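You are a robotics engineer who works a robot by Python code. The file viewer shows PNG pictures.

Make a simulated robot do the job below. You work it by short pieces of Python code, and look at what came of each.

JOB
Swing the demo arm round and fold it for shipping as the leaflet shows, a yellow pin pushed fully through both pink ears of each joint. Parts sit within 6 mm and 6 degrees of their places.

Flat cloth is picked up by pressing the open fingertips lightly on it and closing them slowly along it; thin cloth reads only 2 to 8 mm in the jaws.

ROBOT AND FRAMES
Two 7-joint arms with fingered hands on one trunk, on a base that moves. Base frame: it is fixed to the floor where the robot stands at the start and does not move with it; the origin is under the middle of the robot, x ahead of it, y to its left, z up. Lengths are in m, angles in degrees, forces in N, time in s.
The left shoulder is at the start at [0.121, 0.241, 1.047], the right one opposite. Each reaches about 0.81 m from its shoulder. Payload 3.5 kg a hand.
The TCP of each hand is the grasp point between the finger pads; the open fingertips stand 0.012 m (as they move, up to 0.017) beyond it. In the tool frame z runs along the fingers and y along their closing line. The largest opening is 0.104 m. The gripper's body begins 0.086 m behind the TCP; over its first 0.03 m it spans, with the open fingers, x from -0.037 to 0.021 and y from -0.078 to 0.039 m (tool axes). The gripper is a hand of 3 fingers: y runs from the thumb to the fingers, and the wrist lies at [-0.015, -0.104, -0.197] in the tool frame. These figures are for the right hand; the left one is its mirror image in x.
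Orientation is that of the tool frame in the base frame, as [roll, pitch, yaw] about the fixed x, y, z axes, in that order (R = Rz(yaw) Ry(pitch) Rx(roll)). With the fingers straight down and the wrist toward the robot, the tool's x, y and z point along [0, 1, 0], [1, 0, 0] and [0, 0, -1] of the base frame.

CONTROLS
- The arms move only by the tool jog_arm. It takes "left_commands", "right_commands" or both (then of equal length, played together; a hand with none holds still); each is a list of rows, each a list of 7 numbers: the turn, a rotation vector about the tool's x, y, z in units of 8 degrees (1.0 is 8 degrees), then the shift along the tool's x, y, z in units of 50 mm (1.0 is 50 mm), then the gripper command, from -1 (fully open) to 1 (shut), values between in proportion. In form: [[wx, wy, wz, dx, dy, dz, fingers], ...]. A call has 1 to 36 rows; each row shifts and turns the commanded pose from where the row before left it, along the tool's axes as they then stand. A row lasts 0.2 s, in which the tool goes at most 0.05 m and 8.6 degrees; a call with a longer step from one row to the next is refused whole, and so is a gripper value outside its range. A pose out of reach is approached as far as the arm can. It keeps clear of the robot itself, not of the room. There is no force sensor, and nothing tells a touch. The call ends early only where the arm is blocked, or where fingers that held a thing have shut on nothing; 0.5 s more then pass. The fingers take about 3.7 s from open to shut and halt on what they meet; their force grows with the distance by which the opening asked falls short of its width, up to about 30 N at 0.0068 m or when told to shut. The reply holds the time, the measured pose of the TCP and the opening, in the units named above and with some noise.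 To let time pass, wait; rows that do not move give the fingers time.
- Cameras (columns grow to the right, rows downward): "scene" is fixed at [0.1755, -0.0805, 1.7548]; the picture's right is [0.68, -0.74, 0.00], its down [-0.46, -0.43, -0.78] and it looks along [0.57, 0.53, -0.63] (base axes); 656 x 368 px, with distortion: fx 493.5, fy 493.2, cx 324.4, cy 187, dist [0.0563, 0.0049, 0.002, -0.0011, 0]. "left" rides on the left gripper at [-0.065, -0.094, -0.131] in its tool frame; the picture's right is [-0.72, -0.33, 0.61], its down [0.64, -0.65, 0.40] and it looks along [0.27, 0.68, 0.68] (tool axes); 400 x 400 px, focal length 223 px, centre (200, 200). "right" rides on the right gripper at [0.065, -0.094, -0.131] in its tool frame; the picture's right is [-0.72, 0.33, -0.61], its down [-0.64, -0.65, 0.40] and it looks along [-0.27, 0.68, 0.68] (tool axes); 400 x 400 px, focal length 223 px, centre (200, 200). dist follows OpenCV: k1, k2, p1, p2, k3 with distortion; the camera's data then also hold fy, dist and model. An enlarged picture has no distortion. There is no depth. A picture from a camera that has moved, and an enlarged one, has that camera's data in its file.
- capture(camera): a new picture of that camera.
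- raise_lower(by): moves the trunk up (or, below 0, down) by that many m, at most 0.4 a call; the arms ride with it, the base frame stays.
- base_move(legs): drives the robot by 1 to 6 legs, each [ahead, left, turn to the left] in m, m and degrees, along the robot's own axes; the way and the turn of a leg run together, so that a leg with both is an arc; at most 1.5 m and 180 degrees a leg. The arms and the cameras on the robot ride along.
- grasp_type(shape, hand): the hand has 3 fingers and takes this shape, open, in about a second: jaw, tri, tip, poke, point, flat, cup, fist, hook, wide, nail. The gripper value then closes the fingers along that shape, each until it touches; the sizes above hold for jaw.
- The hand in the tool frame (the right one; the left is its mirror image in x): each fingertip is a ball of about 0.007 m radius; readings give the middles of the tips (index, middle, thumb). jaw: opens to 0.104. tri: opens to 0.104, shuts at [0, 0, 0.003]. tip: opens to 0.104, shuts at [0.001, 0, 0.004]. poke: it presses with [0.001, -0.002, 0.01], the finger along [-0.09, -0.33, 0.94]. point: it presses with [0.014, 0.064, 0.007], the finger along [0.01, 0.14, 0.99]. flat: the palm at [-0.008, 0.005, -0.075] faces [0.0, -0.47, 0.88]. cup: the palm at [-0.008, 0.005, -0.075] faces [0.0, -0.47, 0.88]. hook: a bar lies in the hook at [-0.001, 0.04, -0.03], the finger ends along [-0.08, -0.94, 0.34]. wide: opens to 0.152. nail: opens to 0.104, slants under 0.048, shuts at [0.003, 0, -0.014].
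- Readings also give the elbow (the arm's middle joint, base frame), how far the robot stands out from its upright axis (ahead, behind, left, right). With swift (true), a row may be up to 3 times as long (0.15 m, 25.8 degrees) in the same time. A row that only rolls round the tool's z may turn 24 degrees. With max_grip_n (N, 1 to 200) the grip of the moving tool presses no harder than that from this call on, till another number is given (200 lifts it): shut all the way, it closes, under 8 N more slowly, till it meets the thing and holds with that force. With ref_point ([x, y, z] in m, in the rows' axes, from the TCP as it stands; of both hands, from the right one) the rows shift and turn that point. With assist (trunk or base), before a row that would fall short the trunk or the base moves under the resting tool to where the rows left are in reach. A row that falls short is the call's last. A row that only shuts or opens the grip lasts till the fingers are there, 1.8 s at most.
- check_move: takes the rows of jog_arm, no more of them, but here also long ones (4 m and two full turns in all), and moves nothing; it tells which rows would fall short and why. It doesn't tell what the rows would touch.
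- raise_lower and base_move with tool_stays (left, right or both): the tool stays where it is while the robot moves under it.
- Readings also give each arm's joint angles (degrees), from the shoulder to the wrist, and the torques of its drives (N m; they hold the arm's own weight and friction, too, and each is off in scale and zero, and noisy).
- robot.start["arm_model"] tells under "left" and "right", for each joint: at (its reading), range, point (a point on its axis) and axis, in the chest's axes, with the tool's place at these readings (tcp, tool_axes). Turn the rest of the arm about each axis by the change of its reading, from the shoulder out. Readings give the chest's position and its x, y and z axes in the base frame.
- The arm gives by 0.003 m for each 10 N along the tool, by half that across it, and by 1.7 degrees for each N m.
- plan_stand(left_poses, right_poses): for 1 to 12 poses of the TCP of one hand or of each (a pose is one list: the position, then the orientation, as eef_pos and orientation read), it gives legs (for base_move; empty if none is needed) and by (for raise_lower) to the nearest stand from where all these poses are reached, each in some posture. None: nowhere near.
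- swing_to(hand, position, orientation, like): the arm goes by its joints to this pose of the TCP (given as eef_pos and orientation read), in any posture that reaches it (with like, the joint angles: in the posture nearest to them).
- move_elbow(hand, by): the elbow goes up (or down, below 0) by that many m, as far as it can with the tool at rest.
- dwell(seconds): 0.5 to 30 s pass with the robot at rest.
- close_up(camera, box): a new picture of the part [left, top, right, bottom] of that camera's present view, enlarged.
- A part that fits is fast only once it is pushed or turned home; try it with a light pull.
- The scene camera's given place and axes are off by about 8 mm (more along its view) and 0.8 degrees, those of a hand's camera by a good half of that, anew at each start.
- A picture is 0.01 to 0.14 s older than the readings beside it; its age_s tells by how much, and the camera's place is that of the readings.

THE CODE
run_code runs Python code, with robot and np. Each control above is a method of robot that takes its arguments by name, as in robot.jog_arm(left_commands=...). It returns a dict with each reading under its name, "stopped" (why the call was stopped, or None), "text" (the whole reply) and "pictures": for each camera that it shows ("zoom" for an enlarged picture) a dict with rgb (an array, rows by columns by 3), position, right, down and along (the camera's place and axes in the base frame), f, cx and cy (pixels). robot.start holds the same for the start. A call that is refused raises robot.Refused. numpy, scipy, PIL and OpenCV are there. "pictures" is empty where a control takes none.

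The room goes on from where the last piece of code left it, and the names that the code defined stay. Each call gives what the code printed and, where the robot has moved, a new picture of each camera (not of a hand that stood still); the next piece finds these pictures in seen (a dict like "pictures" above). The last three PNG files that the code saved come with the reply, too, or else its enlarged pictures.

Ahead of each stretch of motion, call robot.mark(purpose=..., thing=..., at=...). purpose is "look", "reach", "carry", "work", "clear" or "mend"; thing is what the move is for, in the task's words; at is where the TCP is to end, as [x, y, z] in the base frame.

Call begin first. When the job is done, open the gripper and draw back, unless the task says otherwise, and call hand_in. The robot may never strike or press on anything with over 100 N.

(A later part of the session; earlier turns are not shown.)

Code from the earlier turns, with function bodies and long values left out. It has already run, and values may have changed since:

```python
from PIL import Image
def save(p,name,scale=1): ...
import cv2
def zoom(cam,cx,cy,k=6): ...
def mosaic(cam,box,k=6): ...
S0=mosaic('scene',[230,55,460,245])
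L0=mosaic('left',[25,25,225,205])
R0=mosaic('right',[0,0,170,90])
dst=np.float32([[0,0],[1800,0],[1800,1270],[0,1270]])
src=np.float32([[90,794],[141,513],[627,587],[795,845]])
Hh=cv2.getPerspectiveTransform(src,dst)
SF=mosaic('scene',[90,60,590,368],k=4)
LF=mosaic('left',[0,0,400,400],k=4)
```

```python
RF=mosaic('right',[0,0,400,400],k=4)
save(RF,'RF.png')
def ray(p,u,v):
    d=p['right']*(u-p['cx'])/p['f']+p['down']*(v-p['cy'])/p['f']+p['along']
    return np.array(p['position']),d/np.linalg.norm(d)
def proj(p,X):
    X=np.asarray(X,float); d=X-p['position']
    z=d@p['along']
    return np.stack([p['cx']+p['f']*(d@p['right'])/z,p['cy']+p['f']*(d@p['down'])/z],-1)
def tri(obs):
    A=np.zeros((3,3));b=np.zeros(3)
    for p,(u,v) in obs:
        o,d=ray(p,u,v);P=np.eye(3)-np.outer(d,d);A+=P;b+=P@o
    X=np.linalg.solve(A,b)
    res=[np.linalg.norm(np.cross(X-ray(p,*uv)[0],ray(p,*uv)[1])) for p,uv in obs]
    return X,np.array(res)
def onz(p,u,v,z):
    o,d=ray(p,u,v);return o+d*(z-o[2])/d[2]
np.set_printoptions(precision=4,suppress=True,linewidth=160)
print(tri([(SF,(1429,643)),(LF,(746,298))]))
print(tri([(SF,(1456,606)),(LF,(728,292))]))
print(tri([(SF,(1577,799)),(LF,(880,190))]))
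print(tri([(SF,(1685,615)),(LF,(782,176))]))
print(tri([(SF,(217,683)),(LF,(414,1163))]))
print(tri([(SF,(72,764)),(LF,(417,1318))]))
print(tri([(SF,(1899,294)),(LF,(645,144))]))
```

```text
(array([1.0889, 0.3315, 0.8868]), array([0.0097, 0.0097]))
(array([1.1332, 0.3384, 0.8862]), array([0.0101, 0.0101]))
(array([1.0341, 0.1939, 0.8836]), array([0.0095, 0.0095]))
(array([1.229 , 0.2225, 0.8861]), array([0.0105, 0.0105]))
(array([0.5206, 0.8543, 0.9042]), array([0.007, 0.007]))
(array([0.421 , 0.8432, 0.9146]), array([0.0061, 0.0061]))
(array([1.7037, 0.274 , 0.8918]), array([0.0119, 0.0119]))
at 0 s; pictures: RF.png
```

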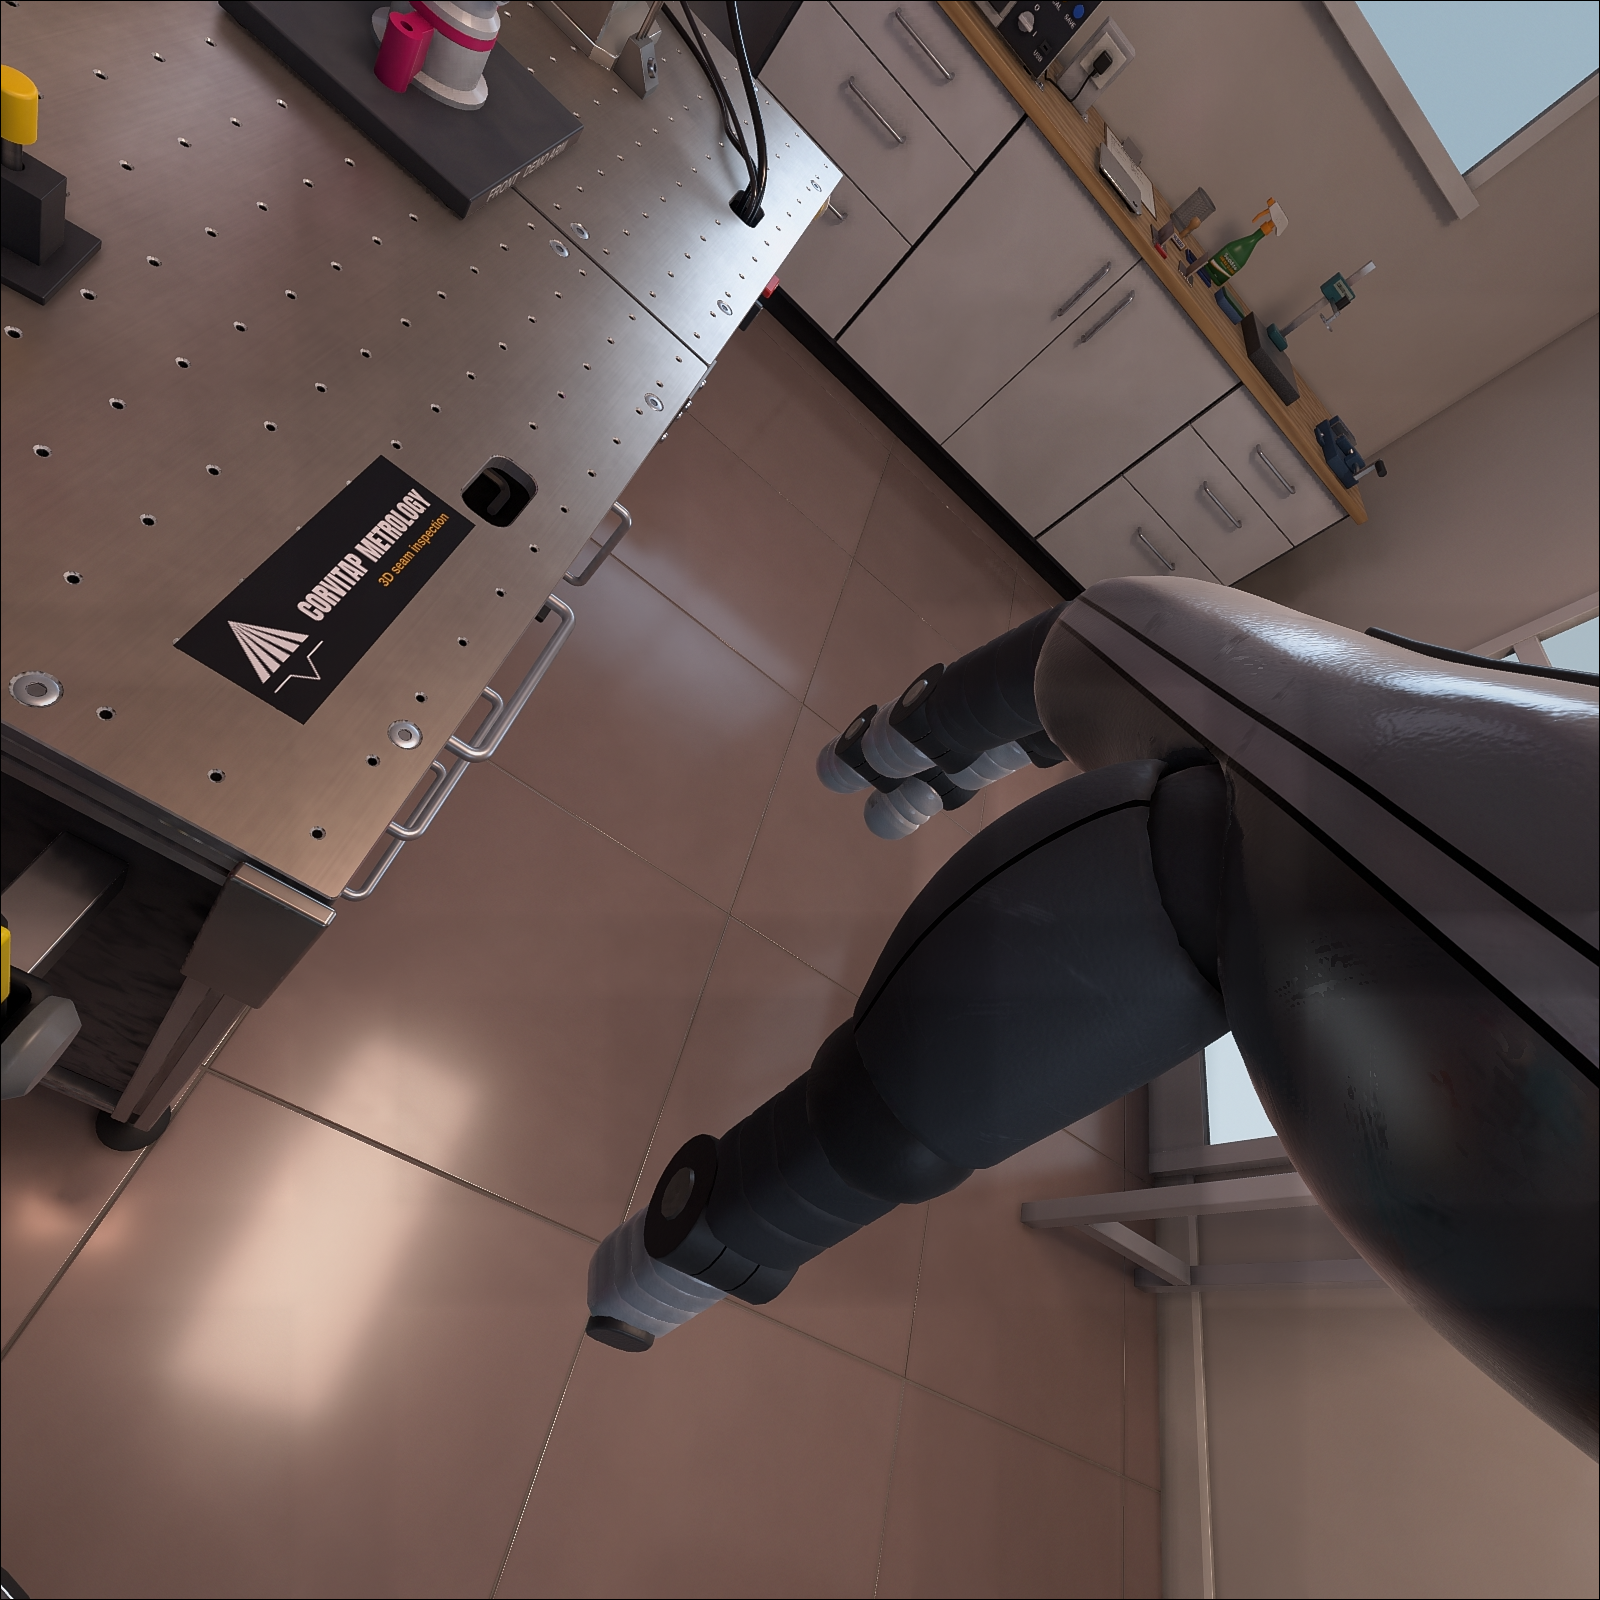

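```python
from scipy.spatial.transform import Rotation as Rot
from scipy.optimize import least_squares
hs=[(1417,1051),(1455,988),(1490,929),(1523,873),(1554,820),(1612,722),(1536,691),(1506,737),(1443,836),(1408,890),(1378,1117),(1250,965),(1291,907),(1329,853),(1365,802),(1399,753),(1432,706),(1463,661),(1127,984),(1172,925),(1214,870),(1254,817),(1291,767),(1326,720),(1360,675),(838,1207),(759,1156),(684,1108),(611,1062),(542,1018),(476,975),(412,935),(351,896),(292,858),(235,822),(180,787),(127,753),(977,1184),(896,1134),(819,1086),(744,1042),(672,999),(1031,1112),(1080,1046),(192,707),(254,663),(314,621),(369,580),(423,542)]
P=np.array([onz(SF,u,v,0.9) for u,v in hs])
print(P[:,:2])
hl=[(1356,269),(1273,257),(1201,246),(1139,236),(1085,227),(1278,353),(1203,433),(1131,511),(1062,584),(994,657),(930,726),(867,793),(806,858),(748,920),(691,981),(1069,481),(1005,551),(944,618),(884,683),(826,746),(1015,455),(956,520),(899,584),(844,646),(967,432),(914,494),(861,554)]
print(np.array([onz(LF,u,v,0.9) for u,v in hl])[:,:2])
hr=[(318,833),(373,761),(420,697),(462,642),(500,592),(534,548),(564,509),(592,473),(216,775),(106,714),(72,578),(148,520),(213,470),(270,426),(321,387),(365,353),(42,451),(117,404),(182,362),(240,327),(290,294),(13,332),(88,294),(154,261),(210,232)]
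print(np.array([onz(RF,u,v,0.9) for u,v in hr])[:,:2])
```

```text
[[0.7949 0.1551]
 [0.8428 0.1616]
 [0.8901 0.1684]
 [0.9376 0.1753]
 [0.9851 0.1823]
 [1.0804 0.196 ]
 [1.0732 0.2435]
 [1.0255 0.2368]
 [0.9311 0.2229]
 [0.8833 0.2161]
 [0.7479 0.1483]
 [0.7815 0.2504]
 [0.8292 0.257 ]
 [0.8762 0.2636]
 [0.923  0.2701]
 [0.9703 0.277 ]
 [1.0182 0.2838]
 [1.0662 0.2909]
 [0.727  0.2911]
 [0.7747 0.2976]
 [0.8219 0.3041]
 [0.8697 0.3108]
 [0.917  0.3179]
 [0.964  0.3248]
 [1.0115 0.3315]
 [0.5301 0.3113]
 [0.5234 0.3593]
 [0.5167 0.4068]
 [0.5095 0.4547]
 [0.5027 0.5022]
 [0.4962 0.55  ]
 [0.489  0.5974]
 [0.4823 0.6448]
 [0.4756 0.6927]
 [0.4686 0.7403]
 [0.4616 0.7881]
 [0.4548 0.8361]
 [0.5844 0.2705]
 [0.5779 0.3184]
 [0.5716 0.3663]
 [0.564  0.4137]
 [0.5567 0.4614]
 [0.6327 0.2775]
 [0.6797 0.2845]
 [0.502  0.8424]
 [0.5495 0.8487]
 [0.5973 0.8547]
 [0.6448 0.8626]
 [0.6924 0.8687]]
[[0.556  0.1483]
 [0.603  0.1552]
 [0.6508 0.1619]
 [0.6988 0.1682]
 [0.7469 0.1744]
 [0.5491 0.1955]
 [0.5426 0.2424]
 [0.5355 0.2896]
 [0.5294 0.3358]
 [0.5225 0.3835]
 [0.5157 0.4301]
 [0.5093 0.4773]
 [0.5027 0.5247]
 [0.4962 0.5714]
 [0.4895 0.6189]
 [0.5829 0.2959]
 [0.5763 0.3431]
 [0.5696 0.3898]
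 [0.5633 0.4369]
 [0.557  0.4842]
 [0.6305 0.3023]
 [0.6245 0.3493]
 [0.6177 0.3967]
 [0.6107 0.4439]
 [0.679  0.3089]
 [0.6713 0.3556]
 [0.6649 0.4029]]
[[0.5728 0.1276]
 [0.6203 0.1339]
 [0.6682 0.141 ]
 [0.7157 0.1474]
 [0.7644 0.154 ]
 [0.8129 0.1603]
 [0.8608 0.1666]
 [0.9101 0.173 ]
 [0.5665 0.1755]
 [0.5598 0.2225]
 [0.601  0.2769]
 [0.6492 0.2835]
 [0.6971 0.2902]
 [0.7452 0.297 ]
 [0.794  0.3038]
 [0.8417 0.3105]
 [0.6429 0.3312]
 [0.6907 0.3378]
 [0.7391 0.345 ]
 [0.787  0.3512]
 [0.8355 0.3587]
 [0.6845 0.3857]
 [0.7328 0.3926]
 [0.7813 0.3993]
 [0.8286 0.4063]]
at 0 s; pictures: none, as the robot has not moved
```

```python
from scipy import ndimage as ndi
def camR(p):
    M=np.stack([p['right'],p['down'],p['along']],1); U,_,Vt=np.linalg.svd(M); return U@Vt
def setcam(p,R,t):
    q=dict(p); q.update(position=np.array(t),right=R[:,0],down=R[:,1],along=R[:,2]); return q
def Rz(a): return Rot.from_euler('z',a,degrees=True).as_matrix()
def Ry(a): return Rot.from_euler('y',a,degrees=True).as_matrix()
def Rx(a): return Rot.from_euler('x',a,degrees=True).as_matrix()
PITCH=0.048
def pnp(p,X,uv,loss='soft_l1'):
    R0=camR(p);t0=p['position']
    def f(x):
        return (proj(setcam(p,Rot.from_rotvec(x[:3]).as_matrix()@R0,t0+x[3:]),X)-uv).ravel()
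    s=least_squares(f,np.zeros(6),loss=loss,f_scale=0.7,x_scale=0.01)
    return setcam(p,Rot.from_rotvec(s.x[:3]).as_matrix()@R0,t0+s.x[3:]),np.linalg.norm(s.fun.reshape(-1,2),axis=1)
def to_table(p,o,yaw):
    R=Rz(yaw); return setcam(p,R.T@camR(p),R.T@(p['position']-np.array(o)))
def ortho(p,x0,x1,y0,y1,z,res):
    xs=np.arange(x0,x1+res/2,res);ys=np.arange(y1,y0-res/2,-res)
    X,Y=np.meshgrid(xs,ys);uv=proj(p,np.stack([X,Y,np.full_like(X,z)],-1)).astype(np.float32)
    return cv2.remap(p['rgb'],uv[...,0],uv[...,1],cv2.INTER_LINEAR),X,Y
def findholes(p,rad=0.012,maxoff=0.006):
    out=[];H,W=p['rgb'].shape[:2]
    for i in range(0,26):
        for j in range(0,16):
            c=np.array([i*PITCH,j*PITCH,0])
            if (c-p['position'])@p['along']<0.05: continue
            if np.linalg.norm(c-p['position'])/p['position'][2]>2.6: continue
            cs=proj(p,c+np.array([[1,1,0],[1,-1,0],[-1,1,0],[-1,-1,0]])*rad)
            if cs.min()<3 or cs[:,0].max()>W-4 or cs[:,1].max()>H-4: continue
            im,X,Y=ortho(p,c[0]-rad,c[0]+rad,c[1]-rad,c[1]+rad,0,0.00025)
            g=im.astype(float).mean(2)
            bd=np.concatenate([g[0],g[-1],g[:,0],g[:,-1]]);bg=np.median(bd)
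            if bd.std()>0.06*bg or bg<35: continue
            m=np.abs(g-bg)>0.14*bg
            m=ndi.binary_fill_holes(ndi.binary_closing(m,iterations=3))
            lab,n=ndi.label(m)
            if n==0: continue
            k=np.argmax(np.bincount(lab.ravel())[1:])+1;m=lab==k
            pts=np.stack(np.nonzero(m)[::-1],1).astype(np.int32)
            hull=np.zeros(m.shape,np.uint8);cv2.fillConvexPoly(hull,cv2.convexHull(pts),1);m=hull>0
            r=np.sqrt(m.sum()/np.pi)*0.00025
            if not 0.0022<r<0.0052: continue
            q=np.array([X[m].mean(),Y[m].mean(),0])
            if np.linalg.norm(q-c)>maxoff: continue
            out.append((*c,*proj(p,q),r))
    return np.array(out)
cams={}
for name,p,h,o in [('S',SF,hs,(0.557,0.121,0.9)),('L',LF,hl,(0.556,0.148,0.9)),('R',RF,hr,(0.5728,0.1276,0.9))]:
    q=to_table(p,o,8.0)
    X=np.array([onz(q,u,v,0) for u,v in h]);X=np.round(X/PITCH)*PITCH
    q,e=pnp(q,X,np.array(h,float));print(name,e.mean(),e.max())
    for it in range(2):
        Hs=findholes(q); q,e=pnp(q,Hs[:,:3],Hs[:,3:5]);print(len(Hs),np.median(e),e.max(),np.median(Hs[:,5]))
    cams[name]=(p,q,Hs,e)
    # implied table pose
    Rt=camR(p)@camR(q).T; ot=p['position']-Rt@q['position']
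    print(name,'cam in table',q['position'],'table rpy',Rot.from_matrix(Rt).as_euler('xyz',degrees=True),ot)
```

```text
S 0.4853102781945889 1.184583589449926
167 0.46423150515400335 4.572420288866839 0.0036098214589711957
168 0.45658582396565717 6.242000286765164 0.003591865205856402
S cam in table [-0.4079 -0.1468  0.85  ] table rpy [-0.0906  0.1763  8.131 ] [0.5561 0.1208 0.9034]
L 0.5531771623707633 1.4163320010428375
58 0.17159931143692503 0.7240165103057293 0.0036180787815231984
58 0.13389216329191447 0.6400129345045821 0.0036056854426230953
L cam in table [-0.3213  0.2833  0.3431] table rpy [ 0.1227 -0.5151  8.1853] [0.5601 0.1459 0.8962]
R 0.5220241304057144 0.9715286313690206
60 0.2735040431867498 0.8185361235014845 0.0035863200539139944
60 0.2837792134541436 0.7894982946905946 0.0035946335039723273
R cam in table [-0.2008 -0.0134  0.4313] table rpy [ 0.0524 -0.7522  7.6392] [0.5734 0.1283 0.8984]
at 0 s; pictures: none, as the robot has not moved
```

```python
def cal(p,name):
    q=cams[name][1]; return setcam(p,camR(q),q['position'])
S0c,SFc,L0c,LFc,R0c,RFc=cal(S0,'S'),cal(SF,'S'),cal(L0,'L'),cal(LF,'L'),cal(R0,'R'),cal(RF,'R')
def T(n,*obs):
    X,r=tri(obs);print(n,X*1000,r*1000);return X
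T('plate FL top',(S0c,(1129,1000)),(L0c,(947,386)),(R0c,(706,302)))
T('plate FR top',(S0c,(1331,746)),(L0c,(819,308)),(R0c,(875,189)))
T('plate BL top',(S0c,(755,843)),(L0c,(733,616)))
T('base ear hole',(S0c,(996,789)),(L0c,(755,428)),(R0c,(610,39)))
T('leaf TL',(S0c,(66,446)),(L0c,(90,794)))
T('leaf TR',(S0c,(651,66)),(L0c,(141,513)))
T('leaf BL',(S0c,(391,1075)),(L0c,(795,845)))
T('pin0 top',(SFc,(921,771)),(L0c,(911,587)))
T('pin1 top',(SFc,(847,749)),(L0c,(850,676)))
T('pin2 top',(SFc,(775,727)),(L0c,(791,764)))
T('pin0 hole',(SFc,(922,823)),(L0c,(971,646)),(R0c,(20,246)))
T('pin1 hole',(SFc,(850,801)),(L0c,(914,731)))
T('pin2 hole',(SFc,(779,779)),(L0c,(857,815)))
T('box corner bottom',(S0c,(571,948)),(L0c,(716,491)))
T('box corner bottom2',(S0c,(497,914)),(L0c,(669,553)))
for n,p,uv in [('corner FL',RFc,(335,898)),('corner FL',LFc,(1441,235)),('BL',SFc,(72,764)),('FR',SFc,(1899,294)),('BR',SFc,(1080,53)),('pos corner',SFc,(1485,371)),('pos corner2',SFc,(1242,293)),('torch',SFc,(1535,380)),('cable',SFc,(1716,448))]:
    print(n,onz(p,*uv,0)*1000)
def crop(p,box,s=2,name=None,grid=50):
    l,t,r,b=box
    im=cv2.resize(p['rgb'][t:b,l:r],None,fx=s,fy=s,interpolation=cv2.INTER_CUBIC)
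    q=dict(p);q.update(rgb=im,f=p['f']*s,cx=(p['cx']-l+0.5)*s-0.5,cy=(p['cy']-t+0.5)*s-0.5)
    if name: Image.fromarray(im).save(name)
    return q
Sa=crop(S0c,(400,300,1200,960),2,'Sa.png')
La=crop(L0c,(270,80,850,570),3,'La.png')
```

```text
plate FL top [477.7755 175.036    5.713 ] [2.2062 6.7514 4.8076]
plate FR top [675.4641 172.9312  17.8049] [0.4037 0.2447 0.5714]
plate BL top [466.8347 354.0686  17.044 ] [0.2101 0.2101]
base ear hole [515.3236 264.1592  56.7187] [0.4695 0.3792 0.4415]
leaf TL [271.4837 550.177  252.8961] [0.2219 0.2219]
leaf TR [672.6207 549.3521 253.7162] [0.507 0.507]
leaf BL [271.9439 407.5257   0.3898] [0.7331 0.7331]
pin0 top [191.2493 275.5505  82.5045] [0.7857 0.7857]
pin1 top [182.1671 318.0109  82.6019] [0.4617 0.4617]
pin2 top [173.0984 360.0711  82.6829] [0.6302 0.6302]
pin0 hole [191.4542 275.5668  43.0771] [0.263  0.4154 0.2021]
pin1 hole [182.3502 317.9331  42.9555] [0.4659 0.4659]
pin2 hole [172.7468 360.0851  43.4865] [0.4185 0.4185]
box corner bottom [243.5006 299.2461 146.6267] [0.1141 0.1141]
box corner bottom2 [242.9137 330.879  146.7666] [0.5105 0.5105]
corner FL [-23.4974 -23.2254   0.    ]
corner FL [-23.7867 -22.3112   0.    ]
BL [-24.4373 739.4702   0.    ]
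FR [1126.2649  -21.5142    0.    ]
BR [1124.8329  740.5459    0.    ]
pos corner [837.1818 208.4312   0.    ]
pos corner2 [830.3108 410.3572   0.    ]
torch [847.2743 172.9657   0.    ]
cable [839.6619  34.6219   0.    ]
at 0 s; pictures: Sa.png, La.png
```

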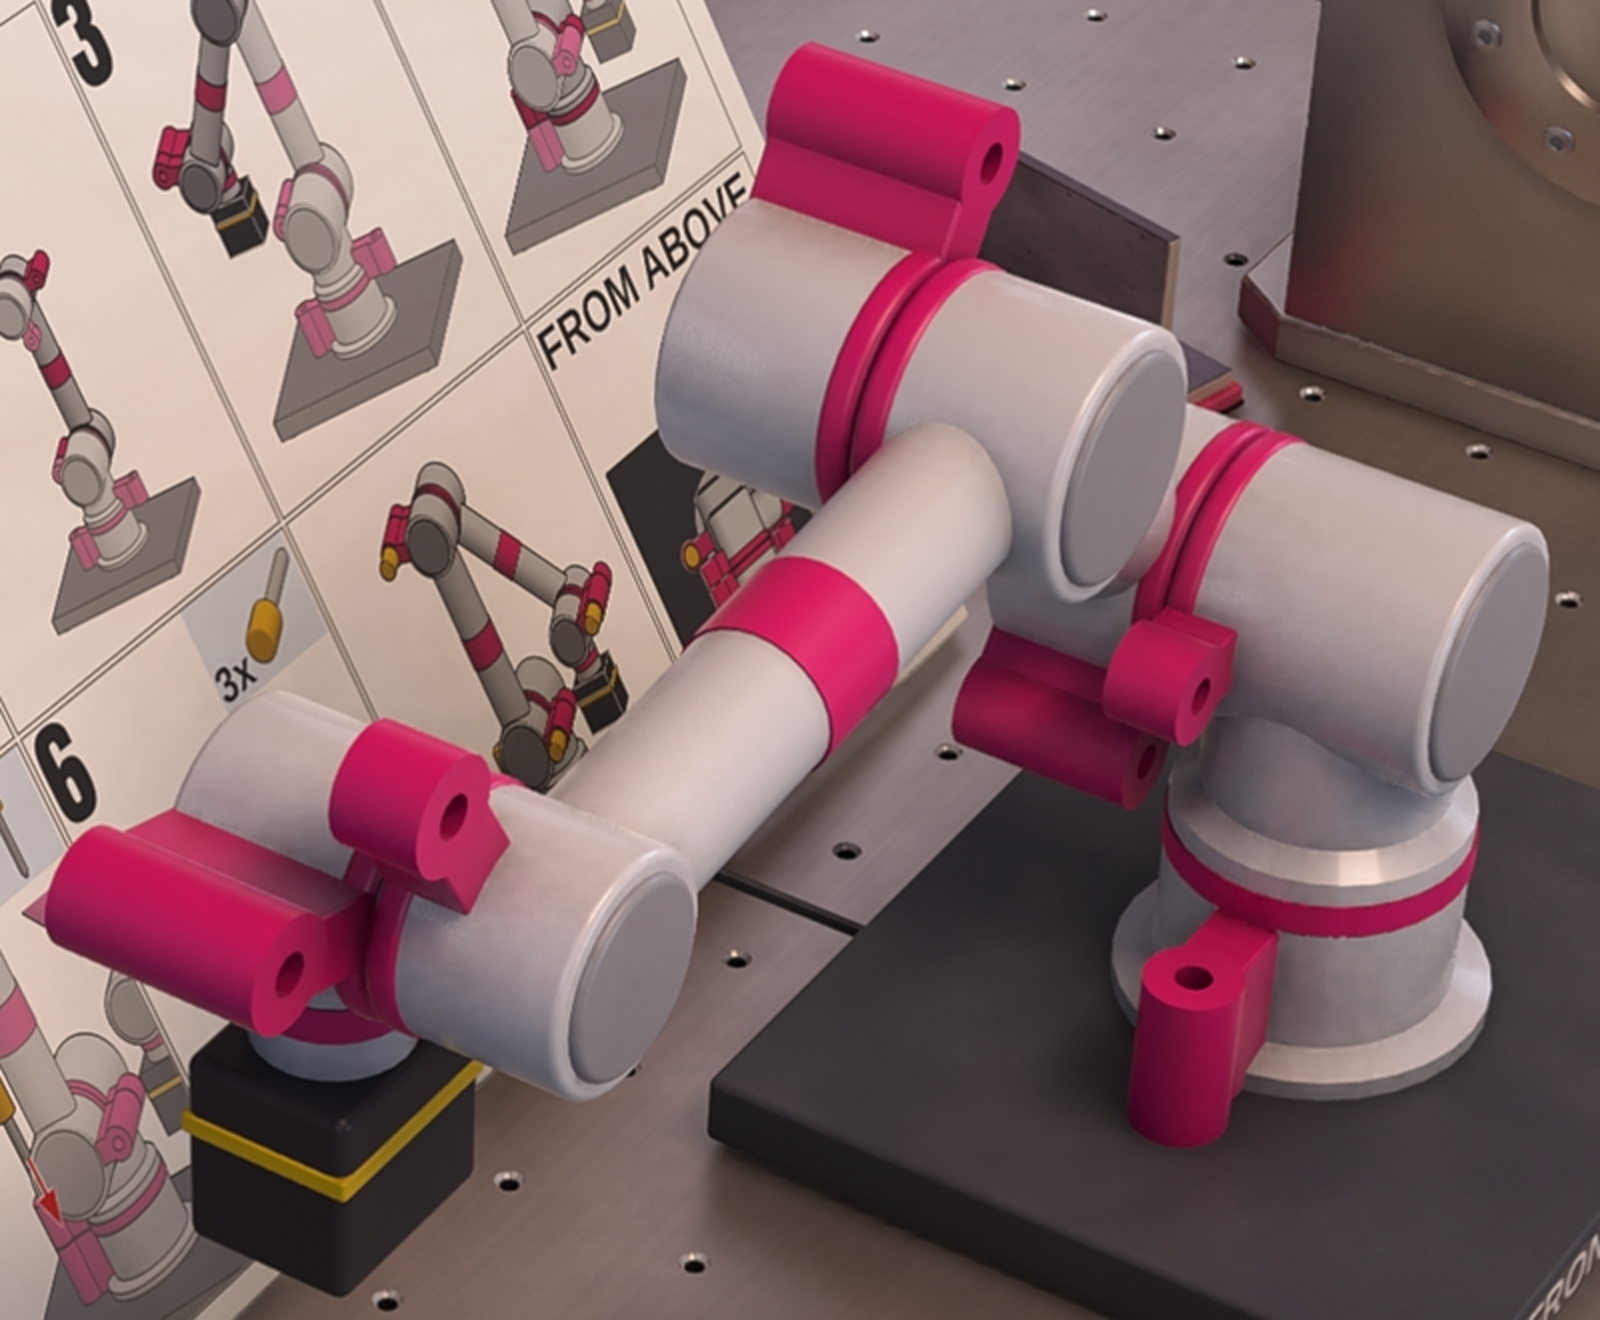

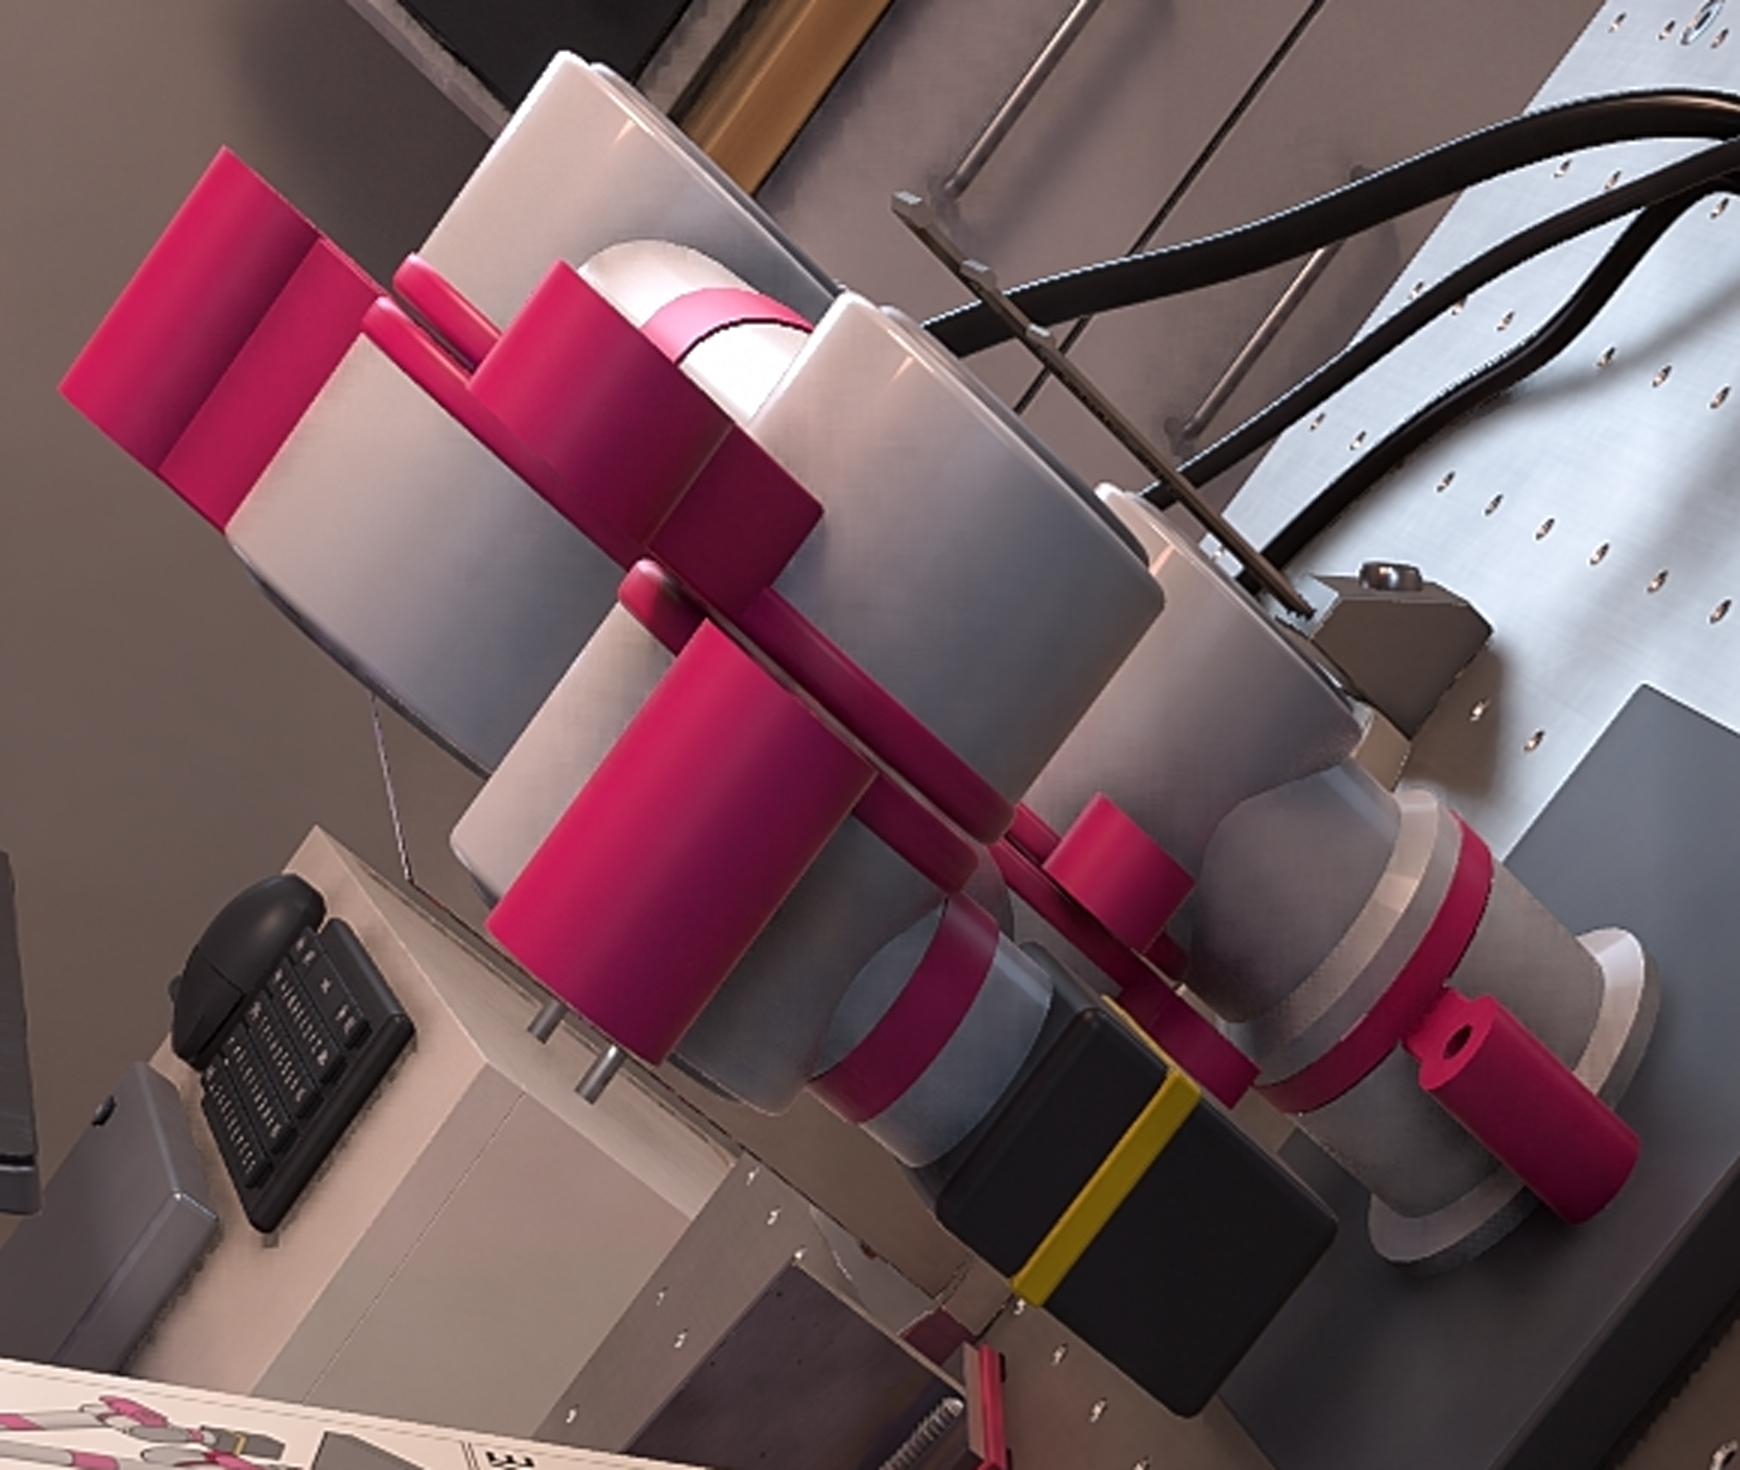

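```python
def onp(p,u,v,ax,val):
    o,d=ray(p,u,v);return o+d*(val-o[ax])/d[ax]
def yx(n,suv,luv):
    y=0.28
    for _ in range(8):
        X=onp(Sa,*suv,1,y); Lp=onp(La,*luv,0,X[0]); y=Lp[1]
    print(n,X*1000,'L z',Lp[2]*1000);return X
yx('elbow long ear hole',(992,161),(275,195))
yx('elbow long ear back',(790,95),(112,430))
yx('elbow cap',(1121,470),(718,178))
yx('wrist cap',(634,977),(1015,430))
yx('wrist short ear hole',(454,816),(648,342))
yx('wrist long ear hole',(290,973),(795,696))
yx('wrist long ear back',(82,885),(574,995))
yx('shoulder cap',(1488,664),(1240,600))
yx('shoulder short ear hole',(1200,695),(1148,836))
yx('shoulder long ear hole',(1145,762),(1210,1030))
print(onp(La,450,845,0,0.265)*1000,onp(La,775,1112,0,0.265)*1000,onp(La,845,290,0,0.265)*1000,onp(La,1165,600,0,0.265)*1000)
print(onp(La,225,535,0,0.41)*1000,onp(La,563,52,0,0.41)*1000,onp(La,392,293,0,0.41)*1000)
print(onz(S0c,1129,1000,0.0175)*1000)
```

```text
elbow long ear hole [449.5228 294.2035 280.6067] L z 284.37654640612976
elbow long ear back [445.1766 335.5588 283.1014] L z 284.7556949966944
elbow cap [422.9873 248.9948 243.418 ] L z 245.77555632645297
wrist cap [262.8145 253.0382 227.6463] L z 228.1413943024887
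wrist short ear hole [241.2361 275.6808 265.3173] L z 266.03050463826196
wrist long ear hole [219.956  293.7219 238.2394] L z 238.4726132153242
wrist long ear back [219.3255 336.0555 238.4844] L z 238.67901210322145
shoulder cap [570.8118 230.0385 120.2293] L z 120.51814245455813
shoulder short ear hole [527.3375 275.3629 119.4348] L z 119.77837037207834
shoulder long ear hole [545.4174 294.6565  82.7769] L z 85.12983916365103
[265.     335.6791 249.6157] [265.     336.0784 204.1103] [265.     255.2346 250.141 ] [265.     254.8481 203.5938]
[410.     334.3457 270.2989] [410.     252.1423 270.3437] [410.     292.8835 270.5392]
[467.314 172.702  17.5  ]
at 0 s; pictures: none, as the robot has not moved
```

```python
M=dict(bx=571,by=264,bz=0,zs=120.5,L1=192,L2=161,q1=0,q2=140.3,q3=45.3,q4=84.4,
 rS=30,rE=26.5,rW=23,rU=17,rF=15,ySf=-32,yEf=-12,yWf=-9,yA=29,yB=30.3,yb=72,yU=51,yF=9,ys=11.5,
 eS=44,eE=44,eW=44,eB=55.8,re=11,rh=4.2,aS0=180,aS1=90,aE0=-90,aE1=128,aW0=-66,aW1=-104,aB0=180,aB1=0,zB0=56.7,zB1=92,rb=35,
 bw=21,bd=17,b0=42,b1=82,rn=15,yT=51)
def prims(m):
    R=Rz(m['q1']);o=np.array([m['bx'],m['by'],m['bz']])
    def d(a): a=np.radians(a);return np.array([np.cos(a),0,np.sin(a)])
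    Y=np.array([0,1.,0]);Z=np.array([0,0,1.])
    W=lambda p:(o+R@p)/1000
    aU=m['q2'];aF=aU+m['q3'];aT=aF+m['q4']
    S=Z*m['zs'];E=S+m['L1']*d(aU);Wr=E+m['L2']*d(aF)
    C={}
    def cy(n,p,y0,y1,r): C[n]=(W(p+Y*y0),W(p+Y*y1),r/1000)
    cy('hS0',S,m['ySf'],m['yA'],m['rS']);cy('hS1',S,m['yB'],m['yb'],m['rS'])
    cy('hE0',E,m['yB'],m['yb'],m['rE']);cy('hE1',E,m['yEf'],m['yA'],m['rE'])
    cy('hW0',Wr,m['yWf'],m['yA'],m['rW']);cy('hW1',Wr,m['yB'],m['yb'],m['rW'])
    cy('eS0',S+m['eS']*d(m['aS0']),m['ys'],m['yA'],m['re']);cy('eS1',S+m['eS']*d(aU+m['aS1']),m['yB'],m['yb'],m['re'])
    cy('eE0',E+m['eE']*d(aU+m['aE0']),m['yB'],m['yb'],m['re']);cy('eE1',E+m['eE']*d(aF+m['aE1']),m['ys'],m['yA'],m['re'])
    cy('eW0',Wr+m['eW']*d(aF+m['aW0']),m['ys'],m['yA'],m['re']);cy('eW1',Wr+m['eW']*d(aT+m['aW1']),m['yB'],m['yb'],m['re'])
    C['tU']=(W(S+Y*m['yU']),W(E+Y*m['yU']),m['rU']/1000)
    C['tF']=(W(E+Y*m['yF']),W(Wr+Y*m['yF']),m['rF']/1000)
    C['tN']=(W(Wr+Y*m['yT']),W(Wr+Y*m['yT']+m['b0']*d(aT)),m['rn']/1000)
    C['tB']=(W(Z*22),W(Z*70),m['rb']/1000)
    C['xT']=(W(Z*70),W(Z*m['zs']),0.027)
    pb=o+Rz(m['aB0'])@np.array([m['eB'],0,0]);C['eB0']=((pb+Z*17.5)/1000,(pb+Z*m['zB0'])/1000,m['re']/1000)
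    pb=Rz(m['aB1'])@np.array([m['eB'],0,0]);C['eB1']=(W(pb+Z*(m['zB0']+1)),W(pb+Z*m['zB1']),m['re']/1000)
    B={}
    B['box']=(W(Wr+Y*m['yT']+(m['b0']+m['b1'])/2*d(aT)),R@np.stack([d(aT+90),Y,-d(aT)],1),np.array([m['bw'],m['bd'],(m['b1']-m['b0'])/2])/1000)
    for e,h in [('eS0','hS0'),('eS1','hS1'),('eE0','hE0'),('eE1','hE1'),('eW0','hW0'),('eW1','hW1'),('eB0','tB'),('eB1','tB')]:
        a,b,r=C[e];ax=(b-a);L=np.linalg.norm(ax);ax/=L;c=(a+b)/2;v=C[h][0]-c;v-=ax*(v@ax);l=np.linalg.norm(v);v/=l
        B['w'+e]=(c+v*l/2,np.stack([v,ax,np.cross(v,ax)],1),np.array([l/2,L/2,0.008]))
    return C,B
def hit_cyl(o,D,a,b,r):
    ax=b-a;L=np.linalg.norm(ax);ax=ax/L;oc=o-a
    dz=D@ax;oz=oc@ax;Dp=D-np.outer(dz,ax);op=oc-oz*ax
    A=(Dp**2).sum(1)+1e-15;Bq=Dp@op;Cq=op@op-r*r;disc=Bq**2-A*Cq
    s=np.sqrt(np.maximum(disc,0));t0=(-Bq-s)/A;t1=(-Bq+s)/A
    dz=np.where(abs(dz)<1e-12,1e-12,dz);u0=-oz/dz;u1=(L-oz)/dz
    lo=np.maximum(t0,np.minimum(u0,u1));hi=np.minimum(t1,np.maximum(u0,u1))
    return np.where((disc>0)&(lo<hi)&(hi>0),lo,np.inf)
def hit_box(o,D,c,R,h):
    ol=R.T@(o-c);Dl=D@R;Dl=np.where(abs(Dl)<1e-12,1e-12,Dl);t0=(-h-ol)/Dl;t1=(h-ol)/Dl
    lo=np.minimum(t0,t1).max(1);hi=np.maximum(t0,t1).min(1)
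    return np.where((lo<hi)&(hi>0),lo,np.inf)
def cyl_samples(o,a,b,r,nl=10,nc=24,rims=(0,1),hole=None,ref=None,trim=0.12):
    ax=b-a;L=np.linalg.norm(ax);ax=ax/L
    v=o-a;v=v-ax*(v@ax);dd=np.linalg.norm(v);v/=dd;w=np.cross(ax,v)
    P=[];Tn=[];K=[]
    c=min(r/dd,1);s=np.sqrt(1-c*c)
    ts=np.linspace(trim,1-trim,nl)[:,None]*L
    for sg in (1,-1):
        P.append(a+ts*ax+r*(c*v+sg*s*w));Tn.append(np.tile(ax,(nl,1)));K+=['s']*nl
    u=np.cross(ax,[0.31,0.17,0.93] if abs(ax[2])<0.8 else [1,0,0]);u/=np.linalg.norm(u);u2=np.cross(ax,u)
    th=np.arange(nc)[:,None]*2*np.pi/nc;rad=np.cos(th)*u+np.sin(th)*u2;tg=-np.sin(th)*u+np.cos(th)*u2
    for k in rims:
        e=(a,b)[k];P.append(e+r*rad);Tn.append(tg);K+=['r%d'%k]*nc
        if hole: P.append(e+hole*rad);Tn.append(tg);K+=['h%d'%k]*nc
    return np.concatenate(P),np.concatenate(Tn),K
def samples(m,o):
    C,B=prims(m);P=[];Tn=[];K=[]
    for n,(a,b,r) in C.items():
        if n[0]=='x': continue
        p,t,k=cyl_samples(o,a,b,r,nl=24 if n in('tU','tF') else 8,rims=(0,1) if n[0]=='e' else (),hole=m['rh']/1000 if n[0]=='e' else None,trim=0.22 if n[0]=='h' else 0.1)
        P.append(p);Tn.append(t);K+=[n+':'+x for x in k]
    c,R,h=B['box'];ol=R.T@(o-c)
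    for ax in range(3):
        i,j=[(1,2),(0,2),(0,1)][ax]
        for si in(1,-1):
            for sj in (1,-1):
                l=np.zeros((6,3));l[:,ax]=np.linspace(-.75,.75,6)*h[ax];l[:,i]=si*(h[i]-0.0006);l[:,j]=sj*(h[j]-0.0006)
                sil=(si*ol[i]>h[i])!=(sj*ol[j]>h[j])
                P.append(c+l@R.T);Tn.append(np.tile(R[:,ax],(6,1)));K+=['box:s' if sil else 'no']*6
    return np.concatenate(P),np.concatenate(Tn),np.array(K)
def visible(m,o,P,extra=()):
    C,B=prims(m);D=P-o;dist=np.linalg.norm(D,axis=1);D=D/dist[:,None];t=np.full(len(P),np.inf)
    for a,b,r in list(C.values())+list(extra):
        ax=(b-a)/np.linalg.norm(b-a);t=np.minimum(t,hit_cyl(o,D,a+ax*1e-4,b-ax*1e-4,r-1e-4))
    for c,R,h in B.values(): t=np.minimum(t,hit_box(o,D,c,R,h-8e-4))
    return t>dist-2e-4
def edge_search(p,P,Tn,rng,thr=3.0):
    if '_g' not in p or p['_g'].shape!=p['rgb'].shape: p['_g']=cv2.GaussianBlur(p['rgb'].astype(np.float32),(0,0),0.9)
    uv=proj(p,P);t=proj(p,P+Tn*1e-4)-uv;t/=np.linalg.norm(t,axis=1)[:,None]+1e-12;n=np.stack([-t[:,1],t[:,0]],1)
    s=np.arange(-rng-1,rng+1.01,0.25);prof=0
    for k in(-1.5,0,1.5):
        q=(uv[:,None]+s[None,:,None]*n[:,None]+k*t[:,None]).astype(np.float32)
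        prof=prof+cv2.remap(p['_g'],q[...,0],q[...,1],cv2.INTER_CUBIC,borderMode=cv2.BORDER_REPLICATE)/3
    g=np.linalg.norm(prof[:,4:]-prof[:,:-4],axis=2);ss=s[2:-2]
    pk=(g>=np.roll(g,1,1))&(g>=np.roll(g,-1,1));pk[:,0]=pk[:,-1]=False
    sc=np.where(pk,np.sqrt(g)*np.exp(-0.5*(ss/rng)**2),0);k=sc.argmax(1);gm=g[np.arange(len(k)),k]
    H,W=p['rgb'].shape[:2]
    ok=(sc.max(1)>0)&(gm>thr)&(uv[:,0]>rng+2)&(uv[:,1]>rng+2)&(uv[:,0]<W-rng-3)&(uv[:,1]<H-rng-3)&((P-p['position'])@p['along']>0.02)
    if 'mask' in p:
        ok&=p['mask'][np.clip(uv[:,1],0,H-1).astype(int),np.clip(uv[:,0],0,W-1).astype(int)]>0
    return uv+ss[k][:,None]*n,n,ok
def fit(m,pics,free,rngs=(10,6,4,3,2),only=None,prior=3.0,verbose=True):
    m=dict(m);x00=np.array([m[k] for k in free],float)
    for rng in rngs:
        obs=[]
        for p in pics:
            P,Tn,K=samples(m,p['position']);q,n,ok=edge_search(p,P,Tn,rng);ok&=visible(m,p['position'],P)&(K!='no')
            if only: ok&=np.array([k.startswith(tuple(only)) for k in K])
            obs.append((q[ok],n[ok],ok))
        def f(x):
            mm=dict(m);mm.update(zip(free,x))
            return np.concatenate([((proj(p,samples(mm,p['position'])[0][ok])-q)*n).sum(1) for p,(q,n,ok) in zip(pics,obs)]+[(x-x00)/prior])
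        s=least_squares(f,[m[k] for k in free],loss='cauchy',f_scale=max(0.6,rng/4),max_nfev=12,diff_step=None)
        m.update(zip(free,s.x))
    if verbose: print({k:round(float(m[k]),2) for k in free},'n',len(s.fun),'med',np.median(abs(s.fun)).round(2))
    return m
def overlay(m,p,name,box=None,s=1,pts=None):
    if box is None:
        uv=proj(p,samples(m,p['position'])[0]);H,W=p['rgb'].shape[:2]
        box=(int(max(0,uv[:,0].min()-60)),int(max(0,uv[:,1].min()-60)),int(min(W,uv[:,0].max()+60)),int(min(H,uv[:,1].max()+60)))
    q=crop(p,box,s);im=q['rgb'].copy()
    P,Tn,K=samples(m,p['position']);ok=visible(m,p['position'],P)&(K!='no')
    for u,v in proj(q,P[ok]): cv2.circle(im,(int(u*16),int(v*16)),22,(0,255,0),-1,cv2.LINE_AA,4)
    if pts is not None:
        for u,v in proj(q,pts): cv2.circle(im,(int(u*16),int(v*16)),26,(0,200,255),-1,cv2.LINE_AA,4)
    Image.fromarray(im).save(name);return q
free=[k for k in M if k not in('bz','aE1','aB1','zB1','ySf','yEf','yWf','yU','rU')]
import time;t0=time.time()
M1=fit(M,[S0c,L0c,R0c],free);print(time.time()-t0)
overlay(M1,S0c,'a.png',s=2);overlay(M1,L0c,'b.png',s=2.5);
```

```text
{'bx': 572.43, 'by': 263.93, 'zs': 118.91, 'L1': 192.21, 'L2': 163.18, 'q1': -0.01, 'q2': 140.07, 'q3': 45.16, 'q4': 85.43, 'rS': 31.02, 'rE': 26.96, 'rW': 23.07, 'rF': 15.3, 'yA': 28.89, 'yB': 29.71, 'yb': 72.02, 'yF': 9.14, 'ys': 11.44, 'eS': 44.8, 'eE': 45.01, 'eW': 44.16, 'eB': 57.07, 're': 11.01, 'rh': 3.96, 'aS0': 179.81, 'aS1': 90.15, 'aE0': -80.83, 'aW0': -65.38, 'aW1': -104.89, 'aB0': 179.92, 'zB0': 56.96, 'rb': 33.6, 'bw': 21.62, 'bd': 17.23, 'b0': 39.99, 'b1': 80.82, 'rn': 15.58, 'yT': 51.05} n 1144 med 0.25
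11.83457064628601
at 0 s; pictures: a.png, b.png
```

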